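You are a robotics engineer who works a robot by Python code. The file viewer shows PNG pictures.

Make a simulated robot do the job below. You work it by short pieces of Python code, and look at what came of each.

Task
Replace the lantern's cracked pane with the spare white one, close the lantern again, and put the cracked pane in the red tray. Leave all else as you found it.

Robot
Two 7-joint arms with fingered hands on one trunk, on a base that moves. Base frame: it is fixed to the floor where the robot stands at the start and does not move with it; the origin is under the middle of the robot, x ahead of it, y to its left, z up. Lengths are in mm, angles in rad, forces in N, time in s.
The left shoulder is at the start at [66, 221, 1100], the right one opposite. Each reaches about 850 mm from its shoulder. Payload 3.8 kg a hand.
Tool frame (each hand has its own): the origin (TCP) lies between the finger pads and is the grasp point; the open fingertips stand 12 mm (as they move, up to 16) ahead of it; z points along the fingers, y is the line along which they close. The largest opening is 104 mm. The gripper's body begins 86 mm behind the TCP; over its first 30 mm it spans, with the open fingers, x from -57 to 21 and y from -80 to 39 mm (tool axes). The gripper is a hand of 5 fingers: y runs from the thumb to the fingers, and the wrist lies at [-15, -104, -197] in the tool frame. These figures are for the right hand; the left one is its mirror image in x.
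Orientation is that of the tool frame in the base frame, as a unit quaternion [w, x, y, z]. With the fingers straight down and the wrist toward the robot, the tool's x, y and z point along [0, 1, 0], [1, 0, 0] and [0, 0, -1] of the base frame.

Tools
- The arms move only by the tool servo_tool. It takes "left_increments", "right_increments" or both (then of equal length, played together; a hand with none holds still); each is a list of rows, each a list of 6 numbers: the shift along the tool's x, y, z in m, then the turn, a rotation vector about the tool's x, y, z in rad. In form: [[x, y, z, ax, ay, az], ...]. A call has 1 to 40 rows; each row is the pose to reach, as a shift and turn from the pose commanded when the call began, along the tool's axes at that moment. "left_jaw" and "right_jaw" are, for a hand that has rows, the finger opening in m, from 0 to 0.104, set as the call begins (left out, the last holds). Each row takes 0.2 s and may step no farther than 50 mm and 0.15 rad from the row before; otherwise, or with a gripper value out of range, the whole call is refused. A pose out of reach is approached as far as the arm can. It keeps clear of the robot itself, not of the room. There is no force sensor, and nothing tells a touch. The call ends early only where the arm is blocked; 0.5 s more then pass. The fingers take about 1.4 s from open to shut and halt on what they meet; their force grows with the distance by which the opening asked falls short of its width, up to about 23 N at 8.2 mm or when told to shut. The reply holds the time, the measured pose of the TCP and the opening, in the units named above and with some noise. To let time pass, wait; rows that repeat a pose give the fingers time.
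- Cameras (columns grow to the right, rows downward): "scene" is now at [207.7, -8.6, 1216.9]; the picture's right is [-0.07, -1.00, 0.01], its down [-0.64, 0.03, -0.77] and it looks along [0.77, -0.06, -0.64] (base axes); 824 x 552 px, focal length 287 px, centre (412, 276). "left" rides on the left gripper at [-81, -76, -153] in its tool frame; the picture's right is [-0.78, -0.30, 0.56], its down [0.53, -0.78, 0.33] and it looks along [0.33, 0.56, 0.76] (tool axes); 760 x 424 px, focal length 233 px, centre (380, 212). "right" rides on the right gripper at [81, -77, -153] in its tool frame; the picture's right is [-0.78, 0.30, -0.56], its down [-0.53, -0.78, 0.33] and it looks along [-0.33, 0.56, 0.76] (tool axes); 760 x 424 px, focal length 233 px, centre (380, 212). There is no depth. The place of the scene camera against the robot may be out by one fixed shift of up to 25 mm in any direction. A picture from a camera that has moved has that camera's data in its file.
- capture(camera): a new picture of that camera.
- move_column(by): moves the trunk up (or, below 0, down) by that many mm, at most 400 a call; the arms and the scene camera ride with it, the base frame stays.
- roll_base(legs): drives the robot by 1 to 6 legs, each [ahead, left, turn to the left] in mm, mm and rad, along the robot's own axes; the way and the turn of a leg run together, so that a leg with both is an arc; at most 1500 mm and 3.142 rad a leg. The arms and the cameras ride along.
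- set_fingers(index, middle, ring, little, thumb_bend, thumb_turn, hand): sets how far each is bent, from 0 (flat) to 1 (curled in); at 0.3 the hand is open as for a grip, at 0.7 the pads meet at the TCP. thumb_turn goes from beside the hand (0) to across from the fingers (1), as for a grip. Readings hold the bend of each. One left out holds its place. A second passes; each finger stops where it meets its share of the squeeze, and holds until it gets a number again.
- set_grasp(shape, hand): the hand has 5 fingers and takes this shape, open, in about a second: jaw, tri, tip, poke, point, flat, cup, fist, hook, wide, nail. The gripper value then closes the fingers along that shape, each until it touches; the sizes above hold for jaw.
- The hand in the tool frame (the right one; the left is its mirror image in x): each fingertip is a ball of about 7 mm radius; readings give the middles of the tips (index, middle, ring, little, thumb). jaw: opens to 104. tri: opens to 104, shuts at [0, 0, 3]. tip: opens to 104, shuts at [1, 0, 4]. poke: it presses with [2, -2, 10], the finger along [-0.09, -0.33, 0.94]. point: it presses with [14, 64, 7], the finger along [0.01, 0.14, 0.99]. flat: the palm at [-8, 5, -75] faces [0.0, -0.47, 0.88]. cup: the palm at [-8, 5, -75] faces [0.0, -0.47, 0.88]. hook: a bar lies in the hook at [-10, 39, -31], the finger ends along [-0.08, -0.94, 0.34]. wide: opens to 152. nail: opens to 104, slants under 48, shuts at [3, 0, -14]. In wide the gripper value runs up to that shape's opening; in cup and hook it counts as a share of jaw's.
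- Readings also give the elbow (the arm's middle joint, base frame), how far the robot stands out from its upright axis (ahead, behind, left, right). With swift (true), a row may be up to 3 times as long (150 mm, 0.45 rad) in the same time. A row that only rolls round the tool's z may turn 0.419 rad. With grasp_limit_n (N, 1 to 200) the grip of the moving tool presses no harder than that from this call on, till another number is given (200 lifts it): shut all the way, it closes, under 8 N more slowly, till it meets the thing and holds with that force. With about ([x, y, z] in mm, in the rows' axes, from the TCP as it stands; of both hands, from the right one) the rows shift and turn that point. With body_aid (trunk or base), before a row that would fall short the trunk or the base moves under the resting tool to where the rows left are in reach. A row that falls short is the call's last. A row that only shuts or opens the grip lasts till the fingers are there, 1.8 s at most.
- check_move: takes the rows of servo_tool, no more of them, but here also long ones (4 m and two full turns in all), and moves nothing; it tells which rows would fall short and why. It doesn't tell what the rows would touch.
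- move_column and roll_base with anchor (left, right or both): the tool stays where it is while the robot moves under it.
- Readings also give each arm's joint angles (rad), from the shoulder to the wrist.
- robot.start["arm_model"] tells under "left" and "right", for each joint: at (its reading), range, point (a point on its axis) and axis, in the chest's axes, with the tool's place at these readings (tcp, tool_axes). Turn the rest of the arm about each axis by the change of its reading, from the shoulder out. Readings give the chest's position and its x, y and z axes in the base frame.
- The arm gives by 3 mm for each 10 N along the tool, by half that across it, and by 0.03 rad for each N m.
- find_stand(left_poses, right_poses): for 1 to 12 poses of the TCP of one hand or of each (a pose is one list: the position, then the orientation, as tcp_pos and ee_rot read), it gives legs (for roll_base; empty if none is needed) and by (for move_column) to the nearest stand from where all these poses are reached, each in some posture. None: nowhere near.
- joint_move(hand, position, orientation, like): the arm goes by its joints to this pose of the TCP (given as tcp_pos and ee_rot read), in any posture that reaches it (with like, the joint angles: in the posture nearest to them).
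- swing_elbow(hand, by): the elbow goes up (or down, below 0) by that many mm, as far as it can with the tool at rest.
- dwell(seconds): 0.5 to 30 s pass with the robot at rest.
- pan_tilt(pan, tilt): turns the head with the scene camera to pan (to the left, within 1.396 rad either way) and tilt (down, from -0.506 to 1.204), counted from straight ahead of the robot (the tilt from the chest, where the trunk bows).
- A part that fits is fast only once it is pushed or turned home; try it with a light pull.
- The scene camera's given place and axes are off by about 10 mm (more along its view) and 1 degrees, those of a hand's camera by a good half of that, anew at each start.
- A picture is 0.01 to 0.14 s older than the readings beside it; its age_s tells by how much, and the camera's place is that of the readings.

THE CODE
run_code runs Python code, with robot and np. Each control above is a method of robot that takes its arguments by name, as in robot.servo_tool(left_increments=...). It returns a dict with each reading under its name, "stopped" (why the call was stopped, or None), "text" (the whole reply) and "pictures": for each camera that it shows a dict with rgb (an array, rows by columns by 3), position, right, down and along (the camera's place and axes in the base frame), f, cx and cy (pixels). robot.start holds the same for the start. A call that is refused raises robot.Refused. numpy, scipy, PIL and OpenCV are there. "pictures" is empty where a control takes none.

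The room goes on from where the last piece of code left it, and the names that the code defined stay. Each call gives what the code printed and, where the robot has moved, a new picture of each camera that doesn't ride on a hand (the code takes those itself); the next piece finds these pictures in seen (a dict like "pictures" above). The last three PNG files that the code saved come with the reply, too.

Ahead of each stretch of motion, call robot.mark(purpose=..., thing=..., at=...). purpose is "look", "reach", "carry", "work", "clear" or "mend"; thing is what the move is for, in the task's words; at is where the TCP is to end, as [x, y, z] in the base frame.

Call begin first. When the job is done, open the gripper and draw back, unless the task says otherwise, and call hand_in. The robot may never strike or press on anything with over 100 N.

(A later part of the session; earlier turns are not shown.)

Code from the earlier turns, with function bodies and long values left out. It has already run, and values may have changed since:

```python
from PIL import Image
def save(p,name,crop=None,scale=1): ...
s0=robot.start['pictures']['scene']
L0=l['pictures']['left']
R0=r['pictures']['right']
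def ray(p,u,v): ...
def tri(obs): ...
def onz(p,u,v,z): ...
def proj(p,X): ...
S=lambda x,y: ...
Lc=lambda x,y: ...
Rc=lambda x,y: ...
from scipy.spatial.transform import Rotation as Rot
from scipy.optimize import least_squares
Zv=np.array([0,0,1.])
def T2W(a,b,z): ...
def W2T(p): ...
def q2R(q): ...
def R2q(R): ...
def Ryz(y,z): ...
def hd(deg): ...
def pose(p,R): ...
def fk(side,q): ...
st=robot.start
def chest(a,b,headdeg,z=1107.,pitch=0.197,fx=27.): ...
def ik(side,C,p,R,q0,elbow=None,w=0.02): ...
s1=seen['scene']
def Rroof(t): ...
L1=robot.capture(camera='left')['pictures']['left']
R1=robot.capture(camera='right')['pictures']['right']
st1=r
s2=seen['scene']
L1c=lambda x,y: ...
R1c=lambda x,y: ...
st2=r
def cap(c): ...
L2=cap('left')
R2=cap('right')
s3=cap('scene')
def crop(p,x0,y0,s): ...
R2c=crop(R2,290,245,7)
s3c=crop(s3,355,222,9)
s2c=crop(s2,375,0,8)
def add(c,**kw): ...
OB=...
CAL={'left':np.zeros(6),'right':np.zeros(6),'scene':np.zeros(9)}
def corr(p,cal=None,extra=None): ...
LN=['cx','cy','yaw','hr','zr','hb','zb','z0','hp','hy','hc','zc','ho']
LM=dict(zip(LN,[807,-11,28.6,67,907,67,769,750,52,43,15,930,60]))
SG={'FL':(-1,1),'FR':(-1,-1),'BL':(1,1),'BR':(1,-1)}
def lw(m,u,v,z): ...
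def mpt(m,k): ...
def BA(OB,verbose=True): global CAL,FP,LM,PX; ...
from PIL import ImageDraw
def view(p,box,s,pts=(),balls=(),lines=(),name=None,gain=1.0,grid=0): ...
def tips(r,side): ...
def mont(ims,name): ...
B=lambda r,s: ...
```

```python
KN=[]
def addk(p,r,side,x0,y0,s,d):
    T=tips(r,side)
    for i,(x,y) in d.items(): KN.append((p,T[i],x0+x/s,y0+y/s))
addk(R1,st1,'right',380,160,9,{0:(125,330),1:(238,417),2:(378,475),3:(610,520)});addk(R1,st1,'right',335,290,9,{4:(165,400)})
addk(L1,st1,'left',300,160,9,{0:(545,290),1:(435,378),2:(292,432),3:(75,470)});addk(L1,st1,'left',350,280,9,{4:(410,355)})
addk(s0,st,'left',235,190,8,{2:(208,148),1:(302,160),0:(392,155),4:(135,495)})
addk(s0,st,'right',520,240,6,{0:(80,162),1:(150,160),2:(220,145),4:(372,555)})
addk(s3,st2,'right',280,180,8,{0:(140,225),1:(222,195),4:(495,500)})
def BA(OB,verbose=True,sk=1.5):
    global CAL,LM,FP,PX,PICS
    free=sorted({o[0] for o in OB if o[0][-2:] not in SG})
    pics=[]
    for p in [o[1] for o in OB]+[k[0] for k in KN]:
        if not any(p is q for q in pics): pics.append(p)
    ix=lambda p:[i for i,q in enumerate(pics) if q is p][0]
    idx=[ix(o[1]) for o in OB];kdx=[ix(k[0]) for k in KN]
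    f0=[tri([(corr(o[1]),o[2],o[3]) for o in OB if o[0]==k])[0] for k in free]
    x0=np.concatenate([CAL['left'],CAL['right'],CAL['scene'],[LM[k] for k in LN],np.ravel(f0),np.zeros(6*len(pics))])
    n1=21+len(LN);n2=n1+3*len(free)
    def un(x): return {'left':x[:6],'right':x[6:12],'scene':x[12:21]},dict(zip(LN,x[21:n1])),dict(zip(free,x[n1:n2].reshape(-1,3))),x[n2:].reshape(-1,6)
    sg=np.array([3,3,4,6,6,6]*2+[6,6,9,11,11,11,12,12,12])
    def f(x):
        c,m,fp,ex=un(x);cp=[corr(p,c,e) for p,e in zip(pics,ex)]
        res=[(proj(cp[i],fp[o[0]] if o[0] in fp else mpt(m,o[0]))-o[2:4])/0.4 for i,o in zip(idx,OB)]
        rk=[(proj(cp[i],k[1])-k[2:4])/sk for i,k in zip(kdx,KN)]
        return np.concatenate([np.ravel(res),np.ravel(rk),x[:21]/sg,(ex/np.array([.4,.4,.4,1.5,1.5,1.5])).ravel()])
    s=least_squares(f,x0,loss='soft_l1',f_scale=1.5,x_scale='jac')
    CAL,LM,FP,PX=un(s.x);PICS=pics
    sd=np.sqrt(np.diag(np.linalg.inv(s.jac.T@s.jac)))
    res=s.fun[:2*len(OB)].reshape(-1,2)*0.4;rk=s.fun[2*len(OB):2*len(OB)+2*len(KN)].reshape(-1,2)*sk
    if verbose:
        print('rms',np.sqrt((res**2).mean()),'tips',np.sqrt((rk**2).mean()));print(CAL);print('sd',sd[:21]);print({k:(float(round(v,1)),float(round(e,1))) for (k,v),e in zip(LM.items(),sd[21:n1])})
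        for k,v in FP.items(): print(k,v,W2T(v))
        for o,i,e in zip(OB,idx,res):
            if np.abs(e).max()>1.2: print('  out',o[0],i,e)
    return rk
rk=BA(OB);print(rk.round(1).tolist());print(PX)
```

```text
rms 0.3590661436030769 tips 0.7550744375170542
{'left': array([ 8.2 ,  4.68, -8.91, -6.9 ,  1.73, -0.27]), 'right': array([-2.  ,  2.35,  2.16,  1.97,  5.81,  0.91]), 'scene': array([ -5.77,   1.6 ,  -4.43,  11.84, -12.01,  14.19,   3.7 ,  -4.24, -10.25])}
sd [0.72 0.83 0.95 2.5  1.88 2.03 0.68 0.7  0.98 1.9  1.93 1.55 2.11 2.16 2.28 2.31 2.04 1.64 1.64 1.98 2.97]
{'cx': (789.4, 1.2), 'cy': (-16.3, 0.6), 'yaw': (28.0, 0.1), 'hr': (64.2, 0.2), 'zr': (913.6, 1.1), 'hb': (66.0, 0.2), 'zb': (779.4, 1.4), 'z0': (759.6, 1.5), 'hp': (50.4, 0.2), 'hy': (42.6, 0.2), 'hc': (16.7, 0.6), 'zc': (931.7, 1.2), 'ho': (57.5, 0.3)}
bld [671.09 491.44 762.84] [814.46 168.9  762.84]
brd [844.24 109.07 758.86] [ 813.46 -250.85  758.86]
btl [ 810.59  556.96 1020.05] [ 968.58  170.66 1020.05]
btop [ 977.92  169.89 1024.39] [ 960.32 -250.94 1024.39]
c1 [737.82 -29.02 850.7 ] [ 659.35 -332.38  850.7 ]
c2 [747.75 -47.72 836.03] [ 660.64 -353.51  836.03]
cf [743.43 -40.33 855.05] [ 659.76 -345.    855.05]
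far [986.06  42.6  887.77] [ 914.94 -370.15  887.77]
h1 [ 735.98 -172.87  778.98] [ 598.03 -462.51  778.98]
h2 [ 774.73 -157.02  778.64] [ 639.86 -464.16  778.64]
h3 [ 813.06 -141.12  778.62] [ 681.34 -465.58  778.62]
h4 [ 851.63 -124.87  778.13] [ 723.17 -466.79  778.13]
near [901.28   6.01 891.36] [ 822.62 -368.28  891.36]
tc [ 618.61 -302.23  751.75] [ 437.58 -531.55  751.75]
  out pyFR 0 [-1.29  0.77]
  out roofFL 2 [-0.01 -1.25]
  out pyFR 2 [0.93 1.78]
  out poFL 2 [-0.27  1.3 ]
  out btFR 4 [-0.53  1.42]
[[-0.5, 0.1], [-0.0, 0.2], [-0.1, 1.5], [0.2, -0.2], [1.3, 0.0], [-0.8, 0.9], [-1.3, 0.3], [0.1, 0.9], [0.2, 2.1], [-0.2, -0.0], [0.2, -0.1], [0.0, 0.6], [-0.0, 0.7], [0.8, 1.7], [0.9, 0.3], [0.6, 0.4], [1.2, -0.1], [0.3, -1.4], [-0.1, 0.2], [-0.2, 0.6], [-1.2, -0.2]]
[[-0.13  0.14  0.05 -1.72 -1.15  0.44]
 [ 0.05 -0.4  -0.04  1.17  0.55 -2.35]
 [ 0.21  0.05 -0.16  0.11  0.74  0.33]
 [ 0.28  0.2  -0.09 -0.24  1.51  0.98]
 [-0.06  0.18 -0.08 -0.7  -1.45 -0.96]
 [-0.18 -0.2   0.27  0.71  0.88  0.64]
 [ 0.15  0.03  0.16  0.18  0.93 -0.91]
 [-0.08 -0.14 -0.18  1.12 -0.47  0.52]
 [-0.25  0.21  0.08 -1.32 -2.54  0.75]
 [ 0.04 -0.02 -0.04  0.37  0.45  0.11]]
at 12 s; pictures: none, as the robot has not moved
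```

```python
def sq(m,h,z): return [lw(m,a*h,b*h,z) for a,b in [(-1,1),(-1,-1),(1,-1),(1,1),(-1,1)]]
def circ(m,r,z,u=0,v=0): return [lw(m,u+r*np.cos(t),v+r*np.sin(t),z) for t in np.linspace(0,2*np.pi,41)]
def top(m): return [sq(m,m['hr'],m['zr']),sq(m,m['hy'],m['zr']),sq(m,15,933),sq(m,15,950),circ(m,24,950),circ(m,24,958),circ(m,12,969),circ(m,12,981),circ(m,7,987)]
m=LM
mont([view(s0,(375,172,425,222),14,lines=top(m),gain=1.5),view(L0,(425,0,495,75),10,lines=top(m),gain=1.5)],'l.png')
mont([view(s2,(395,0,445,50),14,lines=top(m),gain=1.5),view(R1,(280,25,340,90),11,lines=top(m),gain=1.5)],'r.png')
mont([view(s0,(375,172,425,222),14,gain=1.8),view(L0,(425,0,495,75),10,gain=1.8)],'s.png')
```

```text
at 12 s; pictures: l.png, r.png, s.png
```

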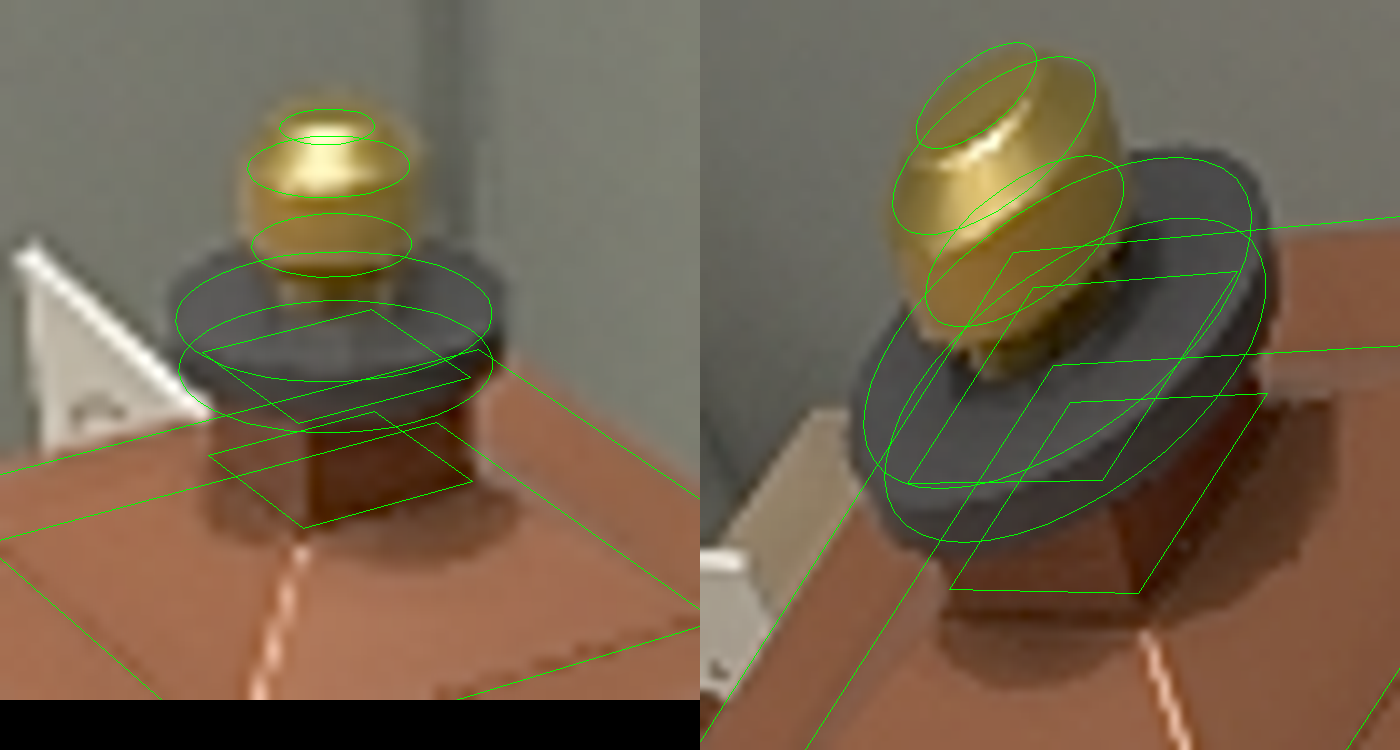

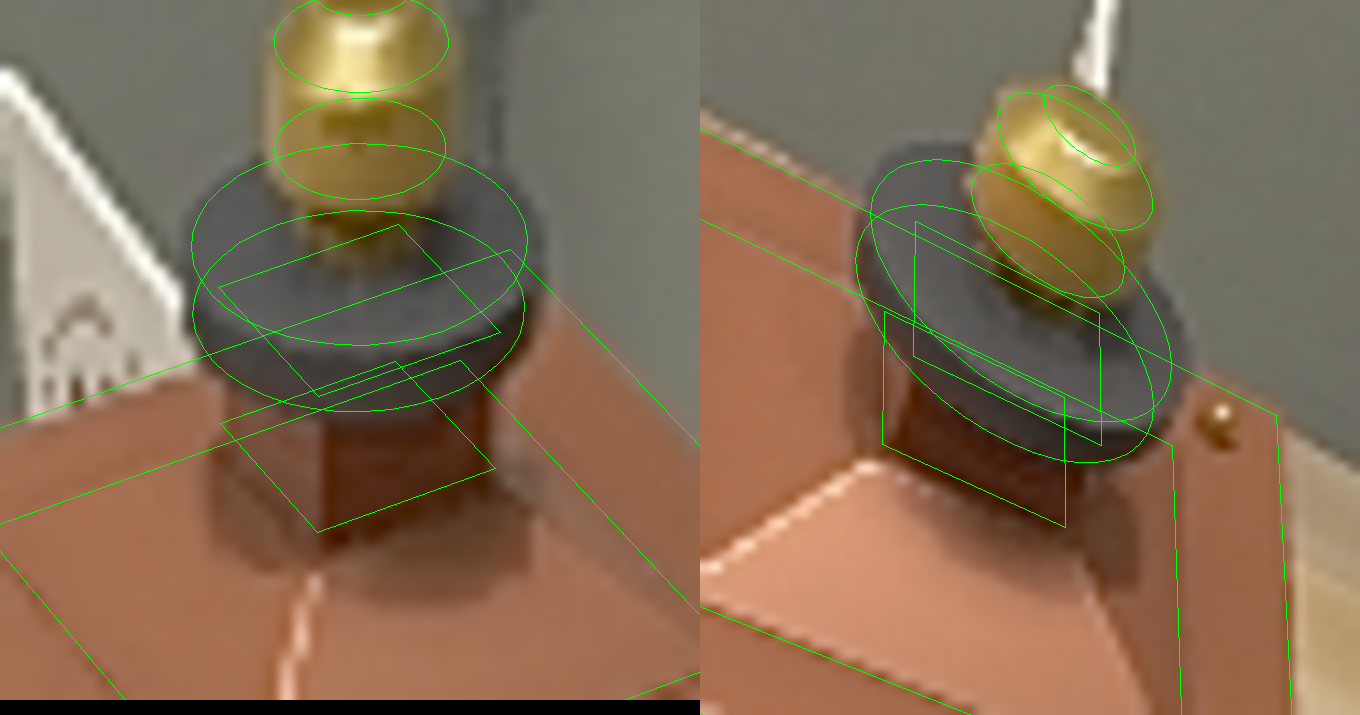

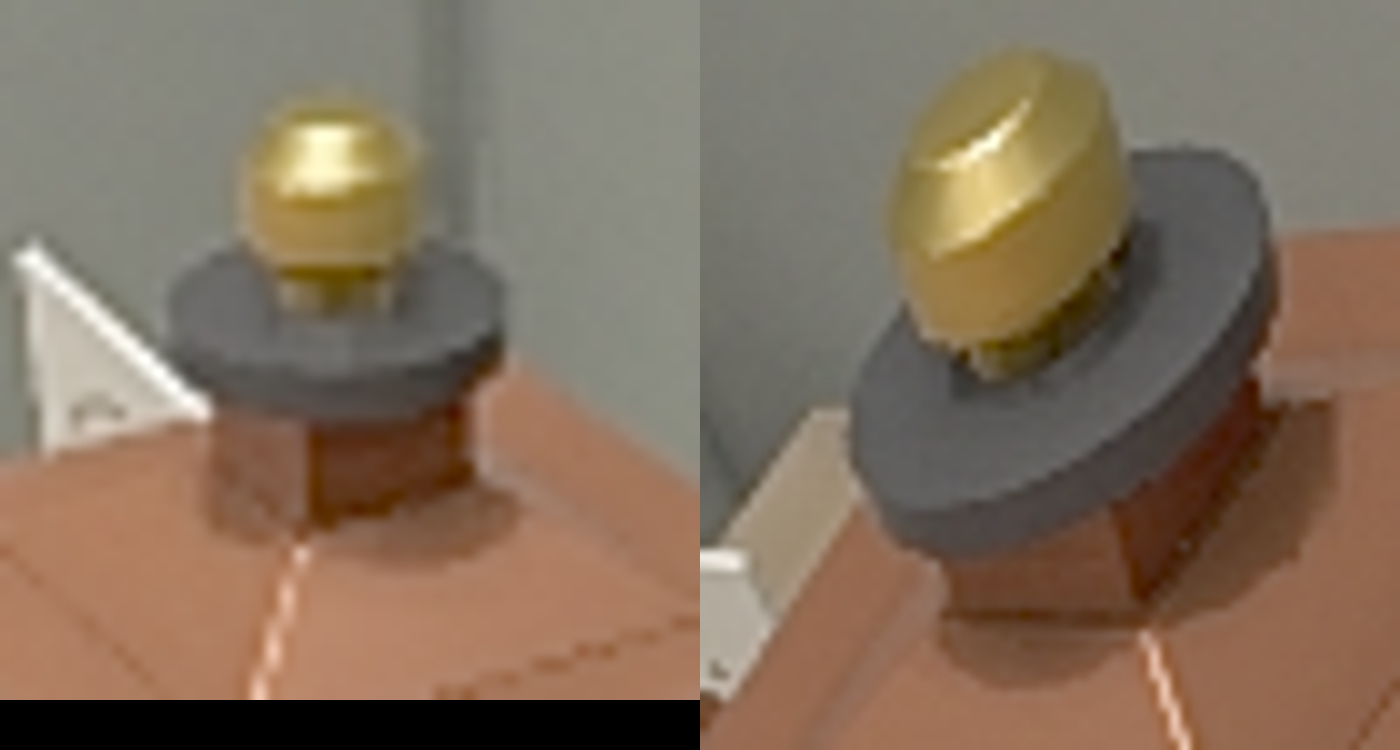

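```python
view(L2,(590,90,760,215),8,name='l.png')
view(R2,(225,110,410,250),7.5,name='r.png')
view(L2,(430,0,760,260),4.4,name='s.png')
```

```text
at 12 s; pictures: l.png, r.png, s.png
```

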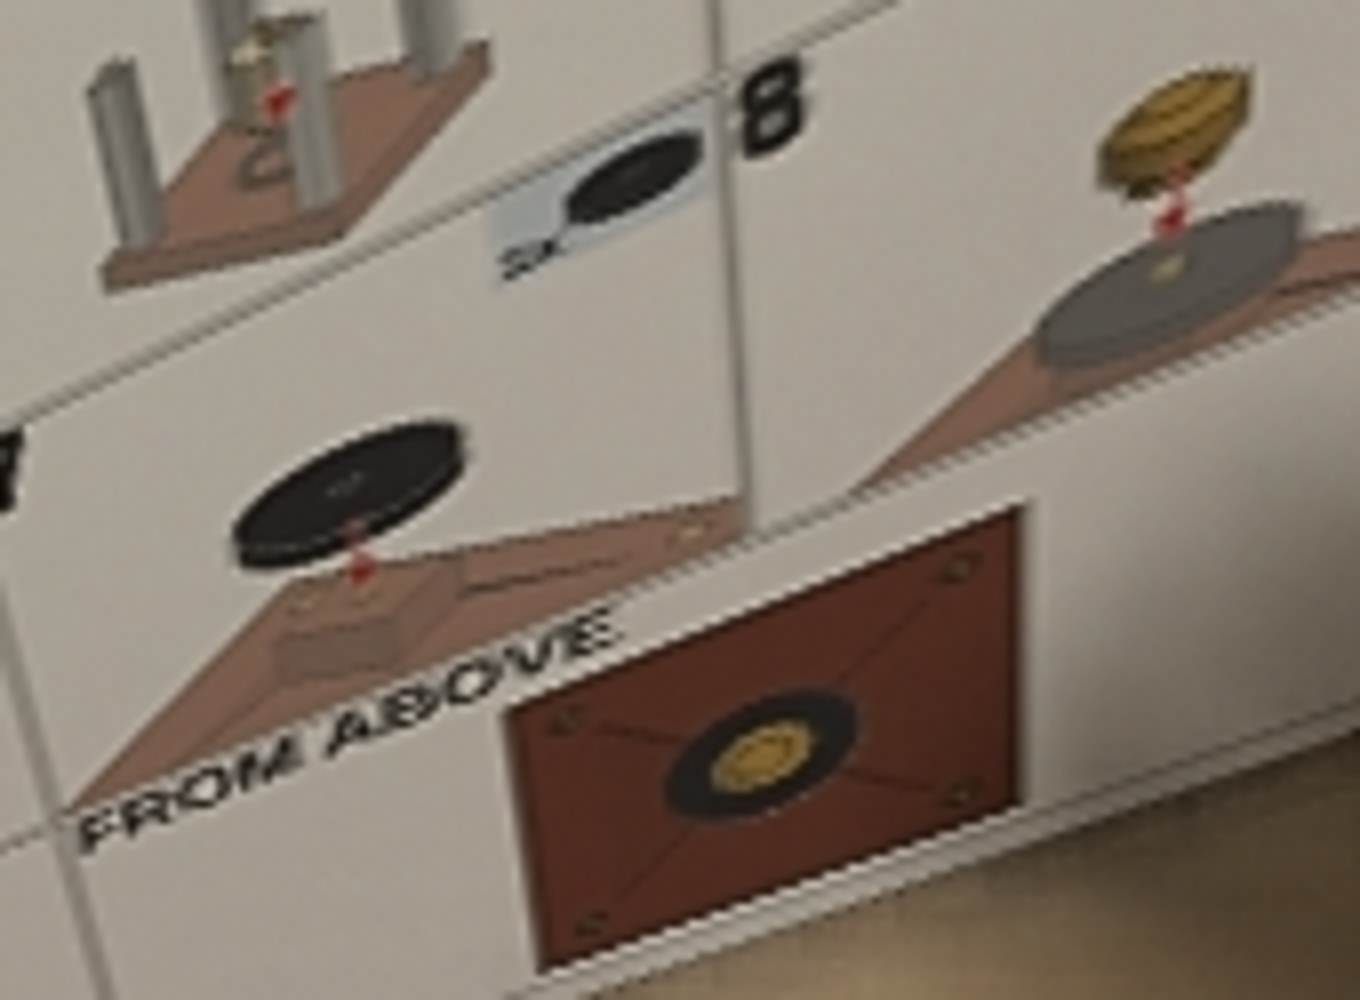

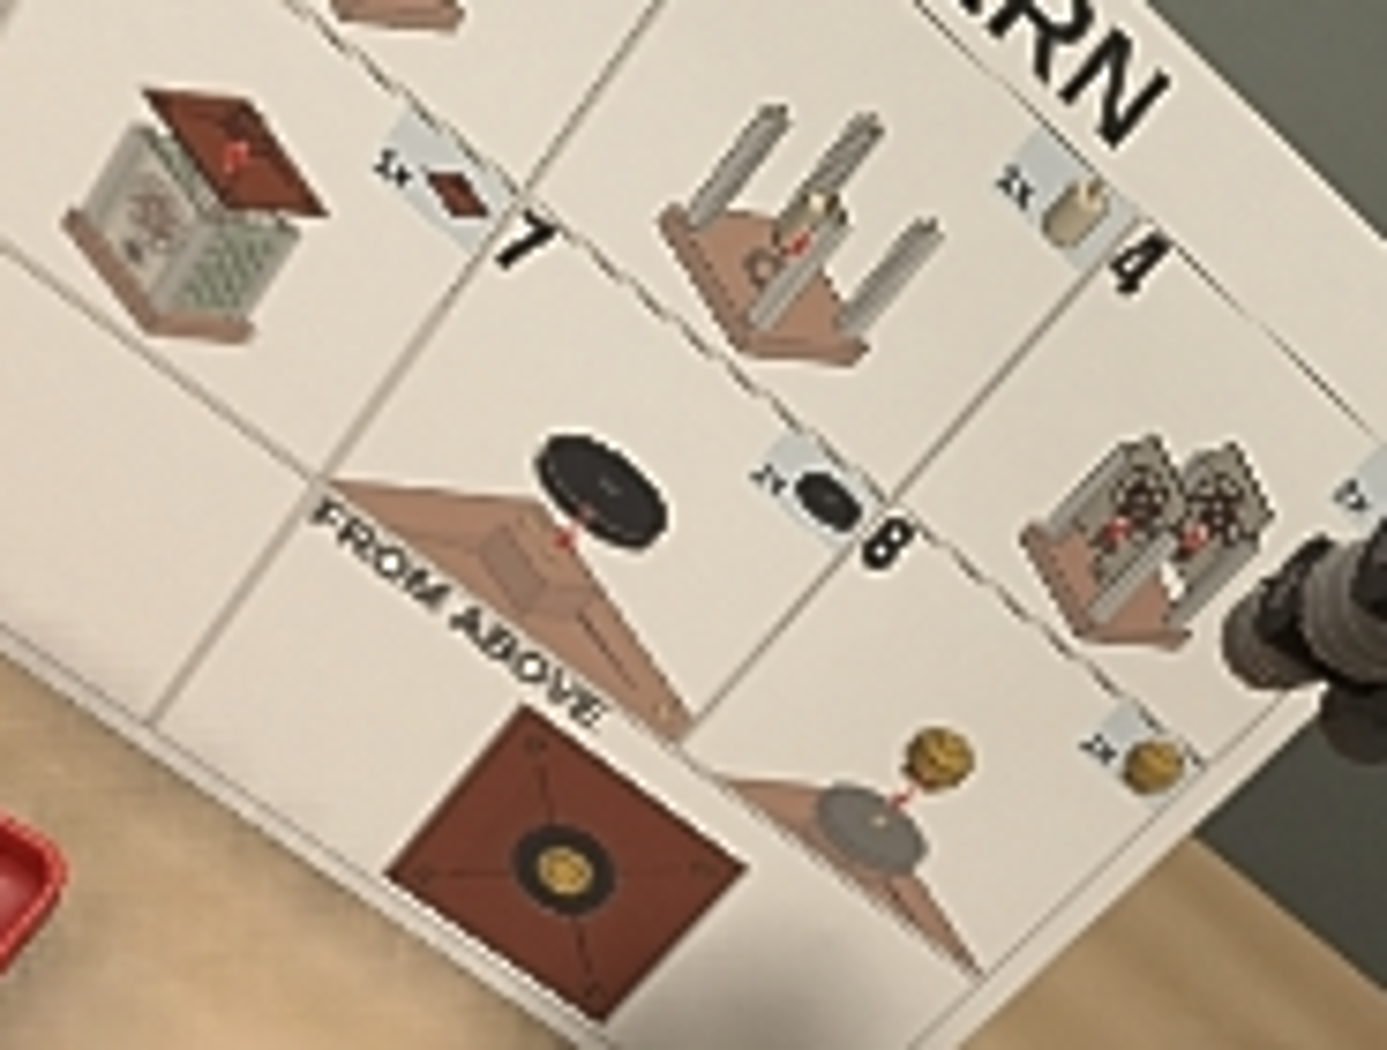

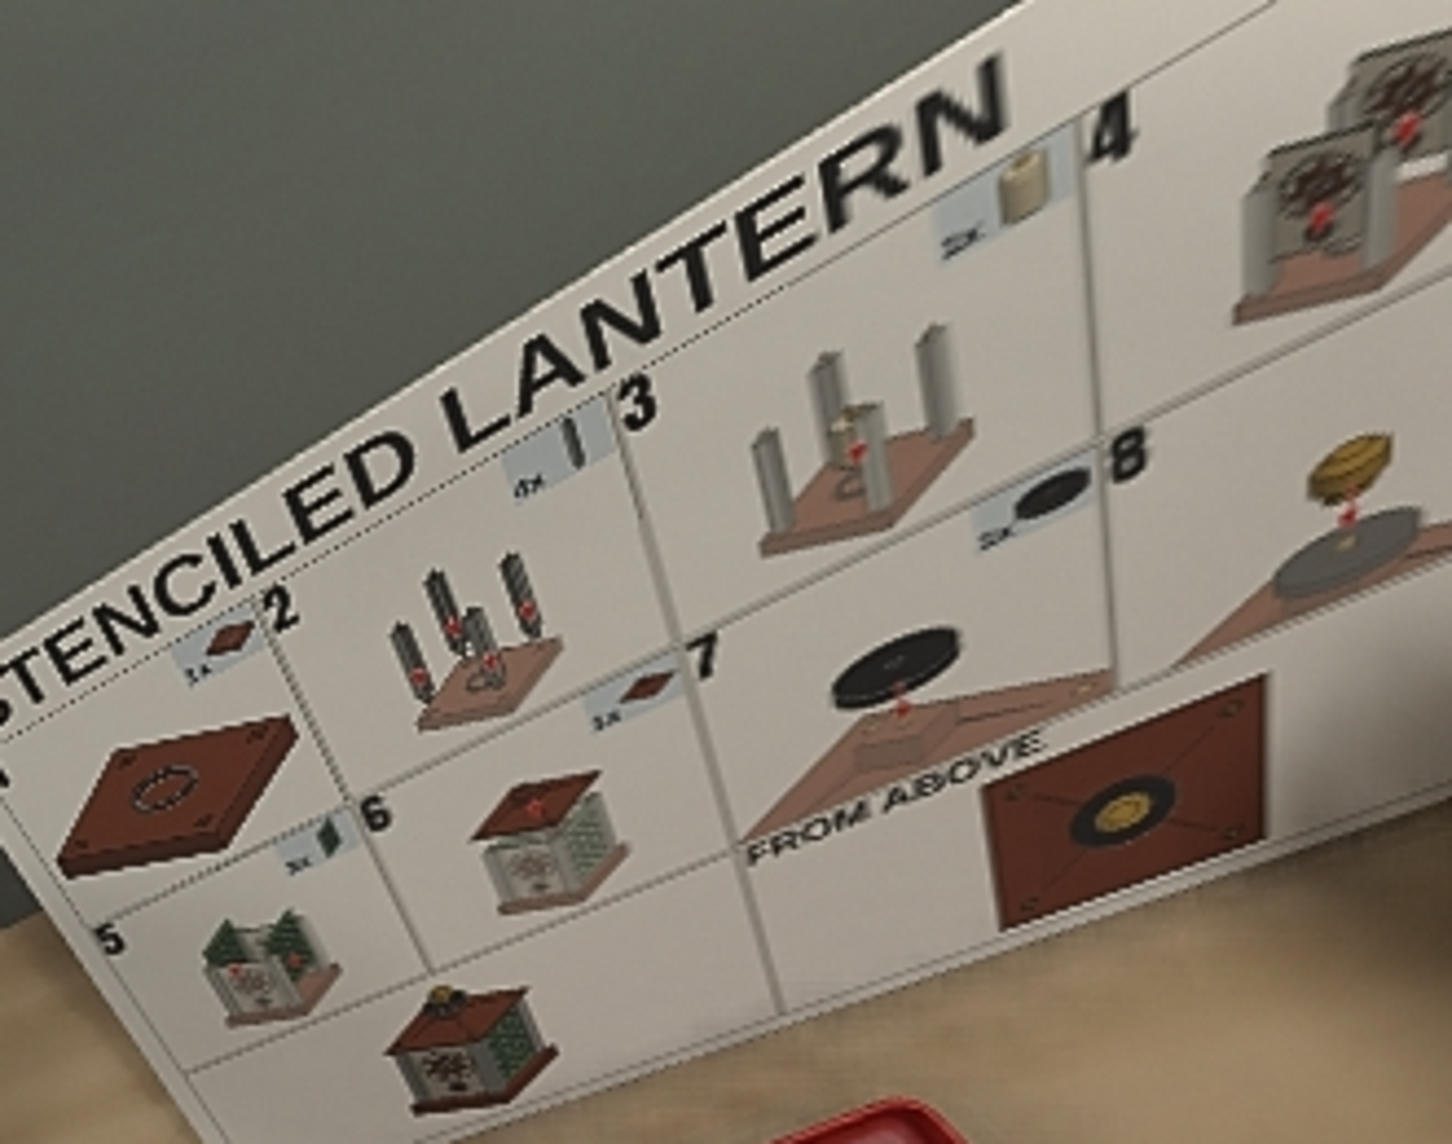

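```python
def tool(r,side,X): return q2R(r[side+'_ee_rot']).T@(np.array(X)-r[side+'_tcp_pos'])
def toolray(p,r,side,u,v):
    o,d=ray(corr(p),u,v);R=q2R(r[side+'_ee_rot']);return tool(r,side,o),R.T@d
def ontool(p,r,side,u,v,ax,val):
    o,d=toolray(p,r,side,u,v);return o+d*(val-o[ax])/d[ax]
for n,(u,v),x in [('idx PIP',(380+280/9,160+195/9),15),('idx DIP',(380+150/9,160+255/9),13.5),('th IP',(335+272/9,290+235/9),10),('idx MCP~',(915/2,335/2),14)]:
    print(n,ontool(R1,st1,'right',u,v,0,x))
def tri2(rs):
    A=np.zeros((3,3));b=np.zeros(3)
    for o,d in rs: M=np.eye(3)-np.outer(d,d);A+=M;b+=M@o
    return np.linalg.solve(A,b)
for n,a,b in [('PIP',(380+280/9,160+195/9),(520+108/6,240+50/6)),('DIP',(380+150/9,160+255/9),(520+72/6,240+122/6)),('IP',(335+272/9,290+235/9),(520+340/6,240+442/6))]:
    print(n,tri2([toolray(R1,st1,'right',*a),toolray(s0,st,'right',*b)]))
print('cam in tool',tool(st1,'right',corr(R1)['position']),tool(st1,'left',corr(L1)['position']))
view(s0,(510,150,720,350),6,name='s.png',gain=1.6)
view(s3,(180,0,420,260),4.5,name='r.png',gain=1.6)
```

```text
idx PIP [ 15.    47.46 -35.12]
idx DIP [ 13.5   54.39 -12.66]
th IP [ 10.   -50.44 -21.86]
idx MCP~ [ 14.    32.78 -79.53]
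PIP [ 18.99  40.95 -41.44]
DIP [ 13.74  54.73 -12.63]
IP [  7.56 -49.43 -17.17]
cam in tool [  81.08  -76.28 -148.03] [ -87.94  -86.66 -154.25]
at 12 s; pictures: s.png, r.png
```

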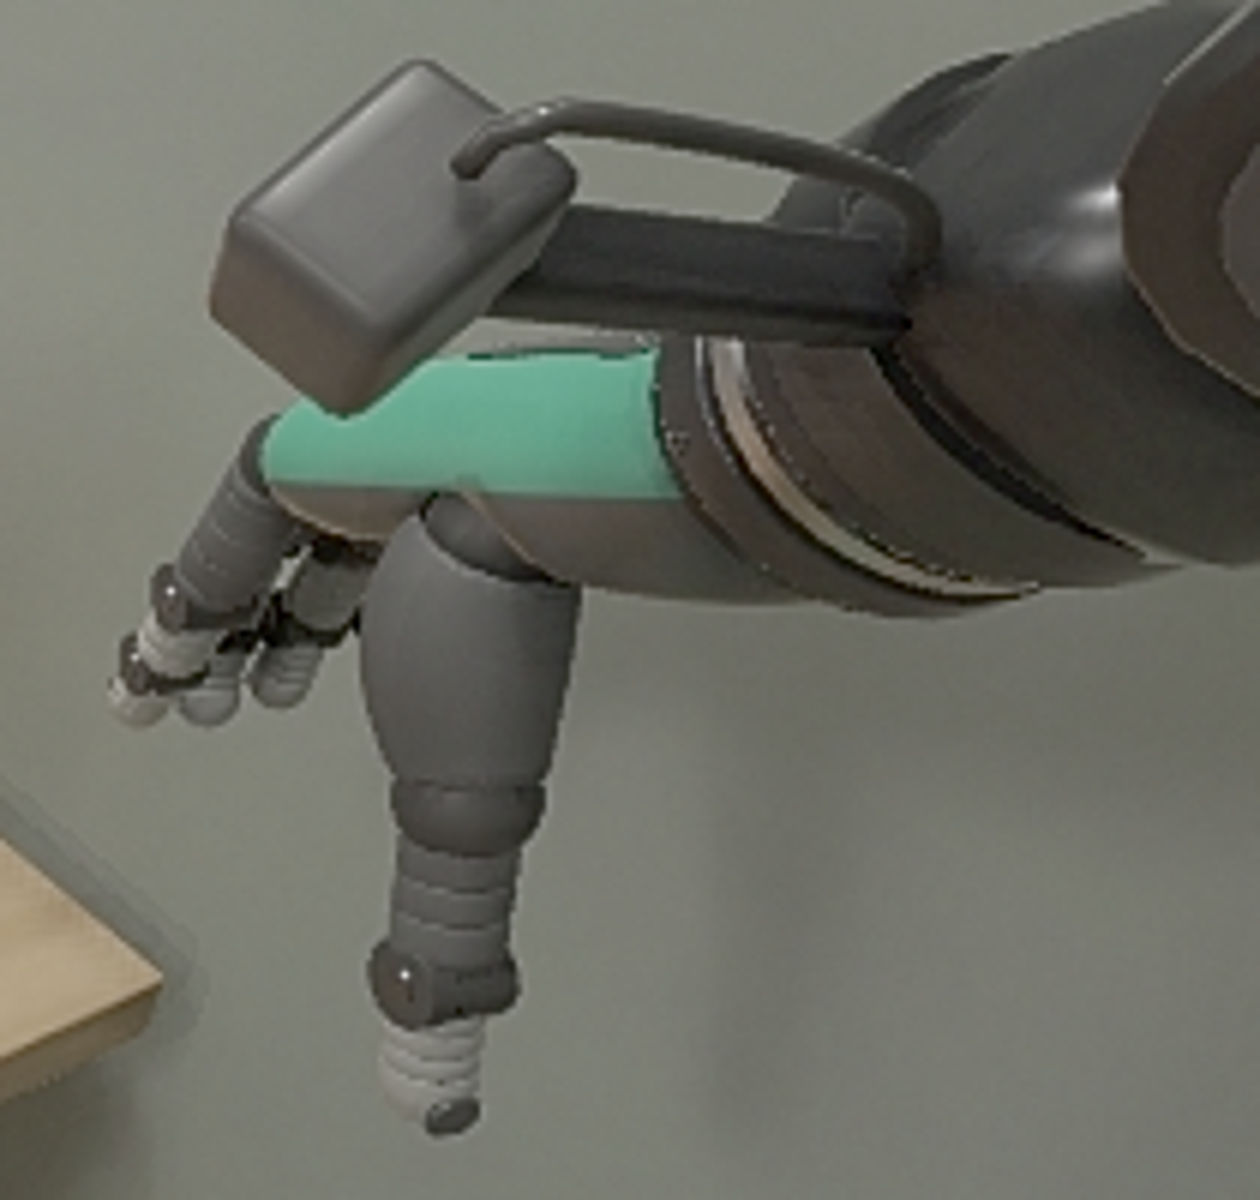

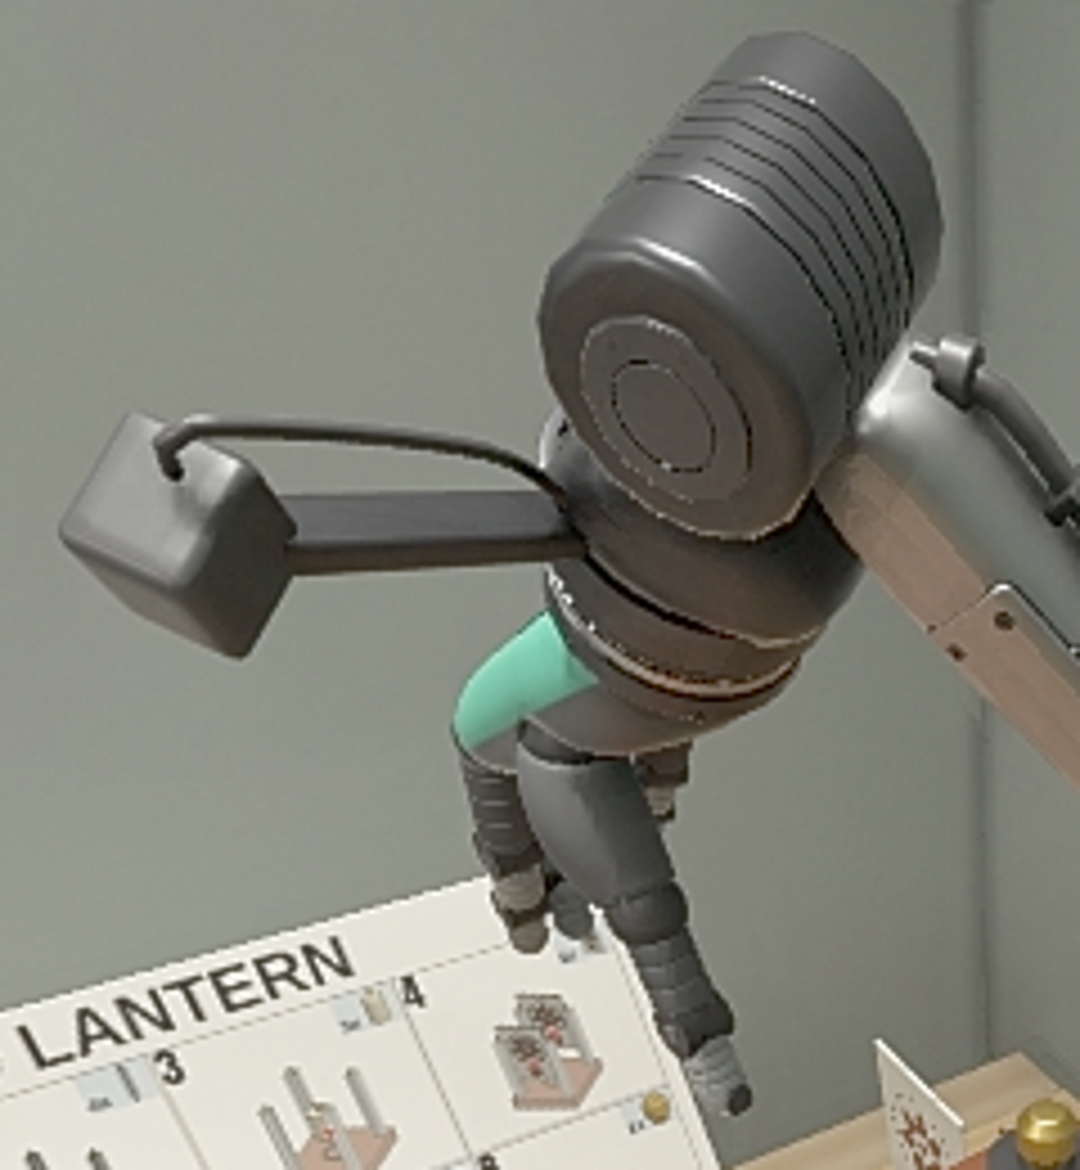

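```python
from scipy.spatial.transform import Slerp
La=hd(LM['yaw']);Lb=hd(LM['yaw']+90);LM0=dict(LM)
def LW(u,v,z): return lw(LM0,u,v,z)
def W2L(p): d=np.array(p,float)-LW(0,0,0);return np.array([d@La,d@Lb,d[2]])
CMD={s:(np.array(st2[s+'_tcp_pos']),q2R(st2[s+'_ee_rot'])) for s in('left','right')}
def path(start,wps,step=40,ang=0.12,n=None,ease=True):
    """smooth path through waypoints [(p,R)], rounded corners; returns list of (p,R)"""
    W=[start]+list(wps);P=np.array([w[0] for w in W],float);Rs=Rot.from_matrix([w[1] for w in W])
    d=[max(np.linalg.norm(P[i+1]-P[i])/step,(Rs[i].inv()*Rs[i+1]).magnitude()/ang,1e-3) for i in range(len(W)-1)]
    t=np.concatenate([[0],np.cumsum(d)])
    from scipy.interpolate import PchipInterpolator
    fp=PchipInterpolator(t,P) if len(W)>2 else (lambda s:P[0]+(P[1]-P[0])*s/t[-1])
    sl=Slerp(t,Rs)
    N=n or int(np.ceil(t[-1]*(1.12 if ease else 1)))+(1 if ease else 0)
    while True:
        v=np.ones(N)
        if ease and N>=4: v[0]=.55;v[-1]=.35;v[-2]=.75
        s=np.cumsum(v)/v.sum()*t[-1];s[-1]=t[-1]
        out=[(np.array(fp(x)),sl(x).as_matrix()) for x in s]
        al=[start]+out
        if n or all(np.linalg.norm(al[i+1][0]-al[i][0])<49 and Rot.from_matrix(al[i][1].T@al[i+1][1]).magnitude()<0.147 for i in range(N)): return out
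        N+=1
def rows(start,ps):
    p0,R0_=start
    return [[float(x) for x in np.concatenate([R0_.T@(p-p0)/1000,Rot.from_matrix(R0_.T@R).as_rotvec()])] for p,R in ps]
def Cnow(r): return np.array(r['chest position']),np.array(r['chest axes']).T
def sim(side,r,ps,every=3):
    q=np.array(r[side+'_joint angles'])
    for i,(p,R) in enumerate(ps):
        q,e,P=ik(side,Cnow(r),p,R,q)
        if i%every==0 or i==len(ps)-1: print(i,round(e,1),q.round(2).tolist(),'tcp',W2T(p).round(),'elb',W2T(P[3]).round(),'wr',W2T(P[5]).round())
t=np.radians(6)
Rg=Ryz(-Lb,La*np.cos(t)-Zv*np.sin(t))
psL=path(CMD['left'],[(LW(-20,300,1010),Slerp([0,1],Rot.from_matrix([CMD['left'][1],Rg]))(0.7).as_matrix()),(LW(-70,110,960),Rg),(LW(-62,0,946),Rg)])
print(len(psL));sim('left',st2,psL)
print(robot.check_move(left_increments=rows(CMD['left'],psL+[(LW(-4,0,940),Rg),(LW(-4,0,980),Rg),(LW(0,560,980),Rg)]))['text'])
```

```text
24
0 0.0 [0.96, 0.27, -0.32, 1.77, 0.33, -1.89, 0.33] tcp [ 798.  195. 1136.] elb [ 491.  286. 1083.] wr [ 688.  196. 1331.]
3 0.0 [0.78, 0.34, -0.46, 2.03, 0.26, -1.75, 0.25] tcp [ 773.  158. 1106.] elb [ 455.  301. 1046.] wr [ 632.  150. 1279.]
6 0.0 [0.66, 0.42, -0.66, 2.21, 0.09, -1.58, 0.21] tcp [ 745.  108. 1076.] elb [ 423.  314. 1025.] wr [ 577.  100. 1223.]
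9 0.0 [0.6, 0.46, -0.93, 2.29, -0.17, -1.43, 0.17] tcp [ 716.   48. 1048.] elb [ 404.  318. 1014.] wr [ 526.   51. 1165.]
12 0.0 [0.59, 0.43, -1.2, 2.26, -0.45, -1.3, 0.11] tcp [ 685.  -18. 1020.] elb [ 398.  306. 1004.] wr [ 481.    5. 1108.]
15 0.0 [0.61, 0.32, -1.44, 2.11, -0.68, -1.2, 0.04] tcp [656. -99. 992.] elb [405. 273. 995.] wr [ 447.  -48. 1054.]
18 0.0 [0.66, 0.08, -1.61, 1.81, -0.8, -1.08, -0.04] tcp [ 638. -204.  966.] elb [424. 206. 995.] wr [ 434. -122. 1007.]
21 0.0 [0.66, -0.24, -1.65, 1.39, -0.85, -0.99, 0.0] tcp [ 641. -307.  950.] elb [ 423.  113. 1008.] wr [ 440. -215.  985.]
23 0.0 [0.66, -0.39, -1.65, 1.17, -0.87, -0.94, 0.07] tcp [ 650. -346.  946.] elb [ 417.   71. 1023.] wr [ 449. -254.  982.]
left hand would fall short: row 23, 24, 25, 26 (row 23: the arm would meet the robot's body; short by 25.0 mm and 0.0 rad; another posture of the arm reaches the last pose; with body_aid the robot looks for a place from which the rows are in reach)
left fingertips at the last pose, as now bent (base frame): [[556.0, 427.0, 973.0], [559.0, 427.0, 990.0], [557.0, 425.0, 1007.0], [540.0, 420.0, 1024.0], [501.0, 530.0, 979.0]]
at 12 s; pictures: scene
```

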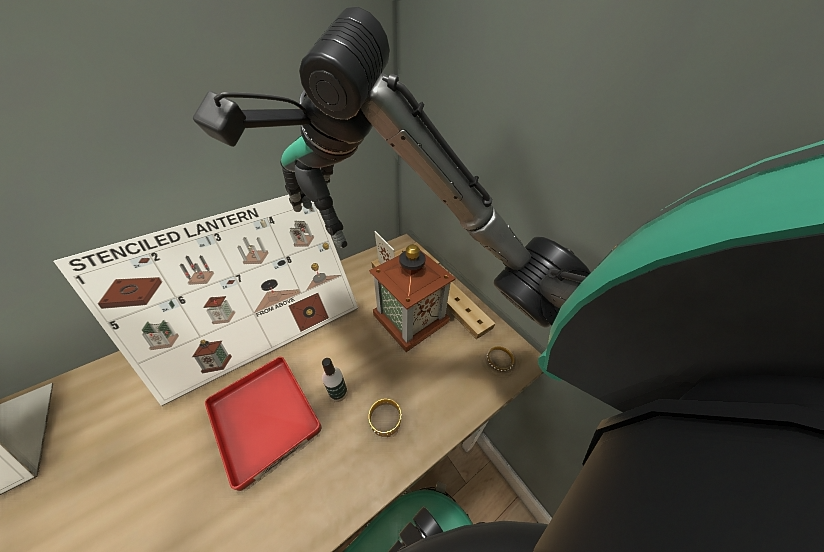

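```python
def chk(side,ps,start=None):
    return robot.check_move(**{side+'_increments':rows(start or CMD[side],ps)})['text'].split('\n')[0]
print('b',chk('left',path(CMD['left'],[(LW(0,300,1010),Rg),(LW(-4,0,940),Rg)])))
for tt in (10,18):
    t=np.radians(tt);Ra=Ryz(La,-Lb*np.cos(t)-Zv*np.sin(t))
    ps=path(CMD['left'],[(LW(0,250,1010),Ra),(LW(0,70,950),Ra),(LW(0,4,939),Ra)])
    print('a',tt,chk('left',ps));sim('left',st2,ps,6)
```

```text
b left hand would fall short: row 28, 29 (row 28: the arm would meet the robot's body; short by 11.0 mm and 0.0 rad; no clear posture reaches the last pose from here; it does with the base -71.0 mm ahead and -71.0 to the left; it does with the tool turned by [-0.017, -0.017, -0.262] rad about the base axes; with body_aid the robot looks for a place from which the rows are in reach)
a 10 every row is in reach
0 0.0 [0.96, 0.24, -0.27, 1.75, 0.36, -1.91, 0.37] tcp [ 798.  190. 1137.] elb [ 493.  280. 1082.] wr [ 693.  206. 1333.]
6 0.0 [0.49, -0.01, -0.1, 2.04, 0.5, -1.65, 0.59] tcp [ 750.   70. 1079.] elb [409. 204. 985.] wr [ 636.  198. 1223.]
12 0.0 [-0.03, -0.28, -0.19, 2.01, 0.75, -1.05, 0.44] tcp [ 702.  -73. 1018.] elb [271. 109. 957.] wr [ 586.  114. 1053.]
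18 0.0 [0.05, -0.4, -0.52, 1.45, 0.76, -0.48, 0.34] tcp [ 707. -266.  951.] elb [296.  70. 974.] wr [591. -76. 971.]
21 0.0 [0.28, -0.4, -0.74, 1.13, 0.64, -0.2, 0.68] tcp [ 711. -338.  939.] elb [351.  71. 988.] wr [ 595. -148.  958.]
a 18 every row is in reach
0 0.0 [0.95, 0.23, -0.28, 1.75, 0.36, -1.91, 0.38] tcp [ 797.  188. 1136.] elb [ 493.  279. 1081.] wr [ 691.  204. 1332.]
6 0.0 [0.43, -0.03, -0.16, 2.07, 0.47, -1.6, 0.63] tcp [ 740.   42. 1067.] elb [393. 194. 976.] wr [ 626.  174. 1208.]
12 0.0 [-0.06, -0.27, -0.34, 1.97, 0.61, -0.94, 0.49] tcp [ 692. -122.  998.] elb [261. 107. 957.] wr [ 576.   63. 1045.]
18 0.0 [0.24, -0.4, -0.72, 1.26, 0.26, -0.38, 0.93] tcp [ 711. -326.  941.] elb [342.  70. 985.] wr [ 595. -140.  987.]
19 0.0 [0.29, -0.4, -0.77, 1.2, 0.19, -0.35, 1.07] tcp [ 711. -338.  939.] elb [354.  71. 989.] wr [ 595. -153.  986.]
at 12 s; pictures: scene
```

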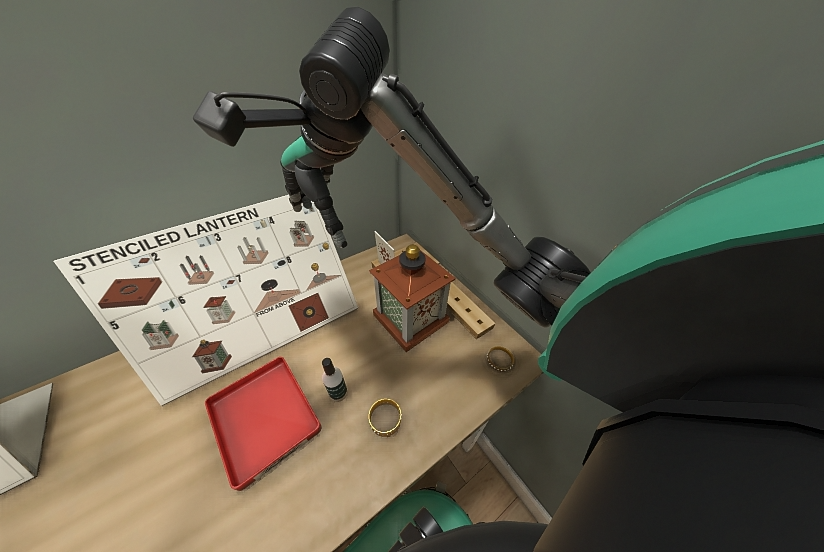

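```python
robot.mark(purpose='reach',thing='lantern roof',at=[float(v) for v in LW(0,4,940)])
r=robot.set_grasp(shape='tip',hand='left')
def show(r,side):
    print(r['stopped'],'t',r['clock'],side,'L',W2L(r[side+'_tcp_pos']),'T',W2T(r[side+'_tcp_pos']),'w',r[side+'_width'],'elb',W2T(r[side+'_elbow']),'q',r[side+'_joint angles'])
    print('  bend',r[side+'_bend'],'tips',r[side+'_fingertips'])
    if side in CMD: print('  err',np.array(r[side+'_tcp_pos'])-CMD[side][0],Rot.from_matrix(q2R(r[side+'_ee_rot'])@CMD[side][1].T).as_rotvec()*1000,'chest',r['chest position'])
show(r,'left')
Lt=cap('left');view(Lt,(250,130,450,350),5,name='l.png',gain=1.6)
```

```text
None t 12.7 left L [ 123.77  535.65 1142.2 ] T [ 802.5   200.02 1142.2 ] w 103.0 elb [ 493.56  282.67 1091.1 ] q [0.99, 0.253, -0.302, 1.717, 0.339, -1.911, 0.349]
  bend [0.31, 0.92, 0.93, 0.93, 0.3, 0.97] tips [[-0.8, 58.4, 3.5], [8.4, -2.5, -45.0], [24.7, -6.5, -52.3], [36.7, -8.3, -57.5], [-0.9, -59.1, 2.5]]
  err [-0.1 -0.1  0.1] [0. 0. 0.] chest [231.6, 73.7, 1239.4]
Traceback (most recent call last):
  File "code25", line 9, in <module>
    Lt=cap('left');view(Lt,(250,130,450,350),5,name='l.png',gain=1.6)
                   ~~~~^^^^^^^^^^^^^^^^^^^^^^^^^^^^^^^^^^^^^^^^^^^^^^
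  File "code18", line 5, in view
    d=ImageDraw.Draw(im);c=corr(p)
                           ~~~~^^^
  File "code17", line 23, in corr
    c=(cal or CAL)[p['cam']]
                   ~^^^^^^^
KeyError: 'cam'
at 13 s; pictures: scene
```

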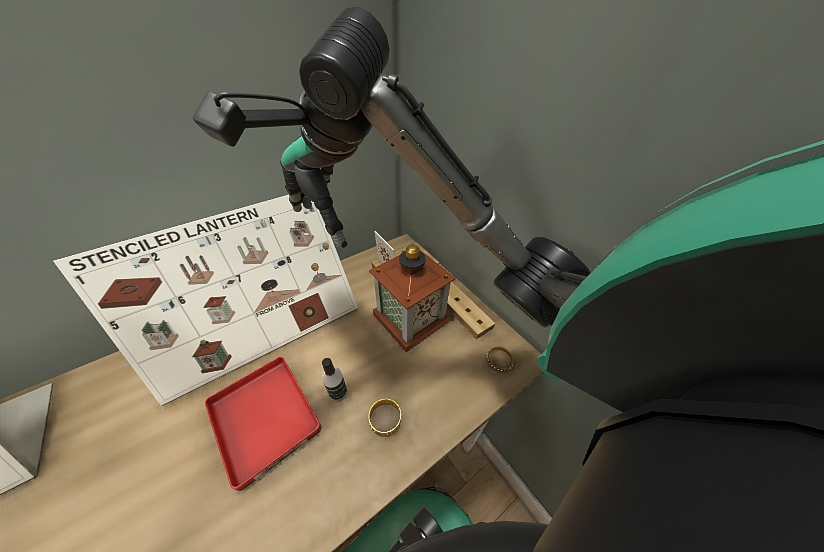

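```python
def cap(c):
    p=robot.capture(camera=c)['pictures'][c];p['cam']=c;return p
def Ra(tt):
    t=np.radians(tt);return Ryz(La,-Lb*np.cos(t)-Zv*np.sin(t))
def go(left=None,right=None,check=True,**kw):
    a={}
    if left and right:
        n=max(len(left),len(right));left=left+[left[-1]]*(n-len(left));right=right+[right[-1]]*(n-len(right))
    if left: a['left_increments']=rows(CMD['left'],left)
    if right: a['right_increments']=rows(CMD['right'],right)
    if check:
        c=robot.check_move(**a)['text']
        if 'fall short' in c: print('NOT RUN',c);return None
    r=robot.servo_tool(**a,**kw)
    for s,ps in(('left',left),('right',right)):
        if ps: CMD[s]=ps[-1]
    if r['stopped'] or 'commanded pose is now' in r['text']:
        print(r['text'])
        for s in('left','right'): CMD[s]=(np.array(r[s+'_tcp_pos']),q2R(r[s+'_ee_rot']))
    for s,ps in(('left',left),('right',right)):
        if ps: show(r,s)
    return r
ps=path(CMD['left'],[(LW(20,300,1020),Slerp([0,1],Rot.from_matrix([CMD['left'][1],Ra(23)]))(0.75).as_matrix()),(LW(0,110,962),Ra(23))])
sim('left',r,ps,4)
r=go(left=ps,left_jaw=0.064)
if r:
    st4=r;L4=cap('left');R4=cap('right');s4=cap('scene')
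    save(L4,'l.png',scale=2);save(R4,'r.png',scale=2);view(s4,(260,200,480,380),6,name='s.png',gain=1.4)
```

```text
0 0.0 [0.94, 0.23, -0.28, 1.76, 0.35, -1.91, 0.39] tcp [ 796.  184. 1132.] elb [ 491.  278. 1078.] wr [ 690.  201. 1329.]
4 0.0 [0.55, 0.05, -0.23, 2.03, 0.39, -1.71, 0.61] tcp [ 749.   67. 1068.] elb [421. 219. 994.] wr [ 637.  164. 1236.]
8 0.0 [0.16, -0.11, -0.34, 2.08, 0.4, -1.27, 0.68] tcp [ 710.  -55. 1015.] elb [321. 159. 953.] wr [ 595.  101. 1126.]
12 0.0 [0.05, -0.29, -0.53, 1.79, 0.32, -0.84, 0.69] tcp [ 702. -192.  972.] elb [291. 101. 961.] wr [ 587.  -16. 1046.]
14 0.0 [0.06, -0.34, -0.56, 1.66, 0.33, -0.71, 0.68] tcp [ 705. -232.  962.] elb [295.  85. 968.] wr [ 589.  -52. 1025.]
None t 16.2 left L [  0.35 110.43 960.2 ] T [ 705.22 -231.93  960.2 ] w 61.5 elb [365.86 182.84 967.5 ] q [0.367, 0.002, -0.89, 1.653, 0.229, -0.592, 1.342]
  bend [0.46, 0.93, 0.95, 0.96, 0.46, 1.0] tips [[-0.7, 39.2, 3.5], [9.6, -2.8, -46.7], [25.1, -7.4, -55.1], [36.3, -8.0, -60.7], [0.8, -40.3, 3.1]]
  err [ 0.11  0.54 -1.8 ] [1.57 2.77 1.49] chest [231.8, 73.7, 1239.2]
at 16 s; pictures: scene, l.png, r.png, s.png
```

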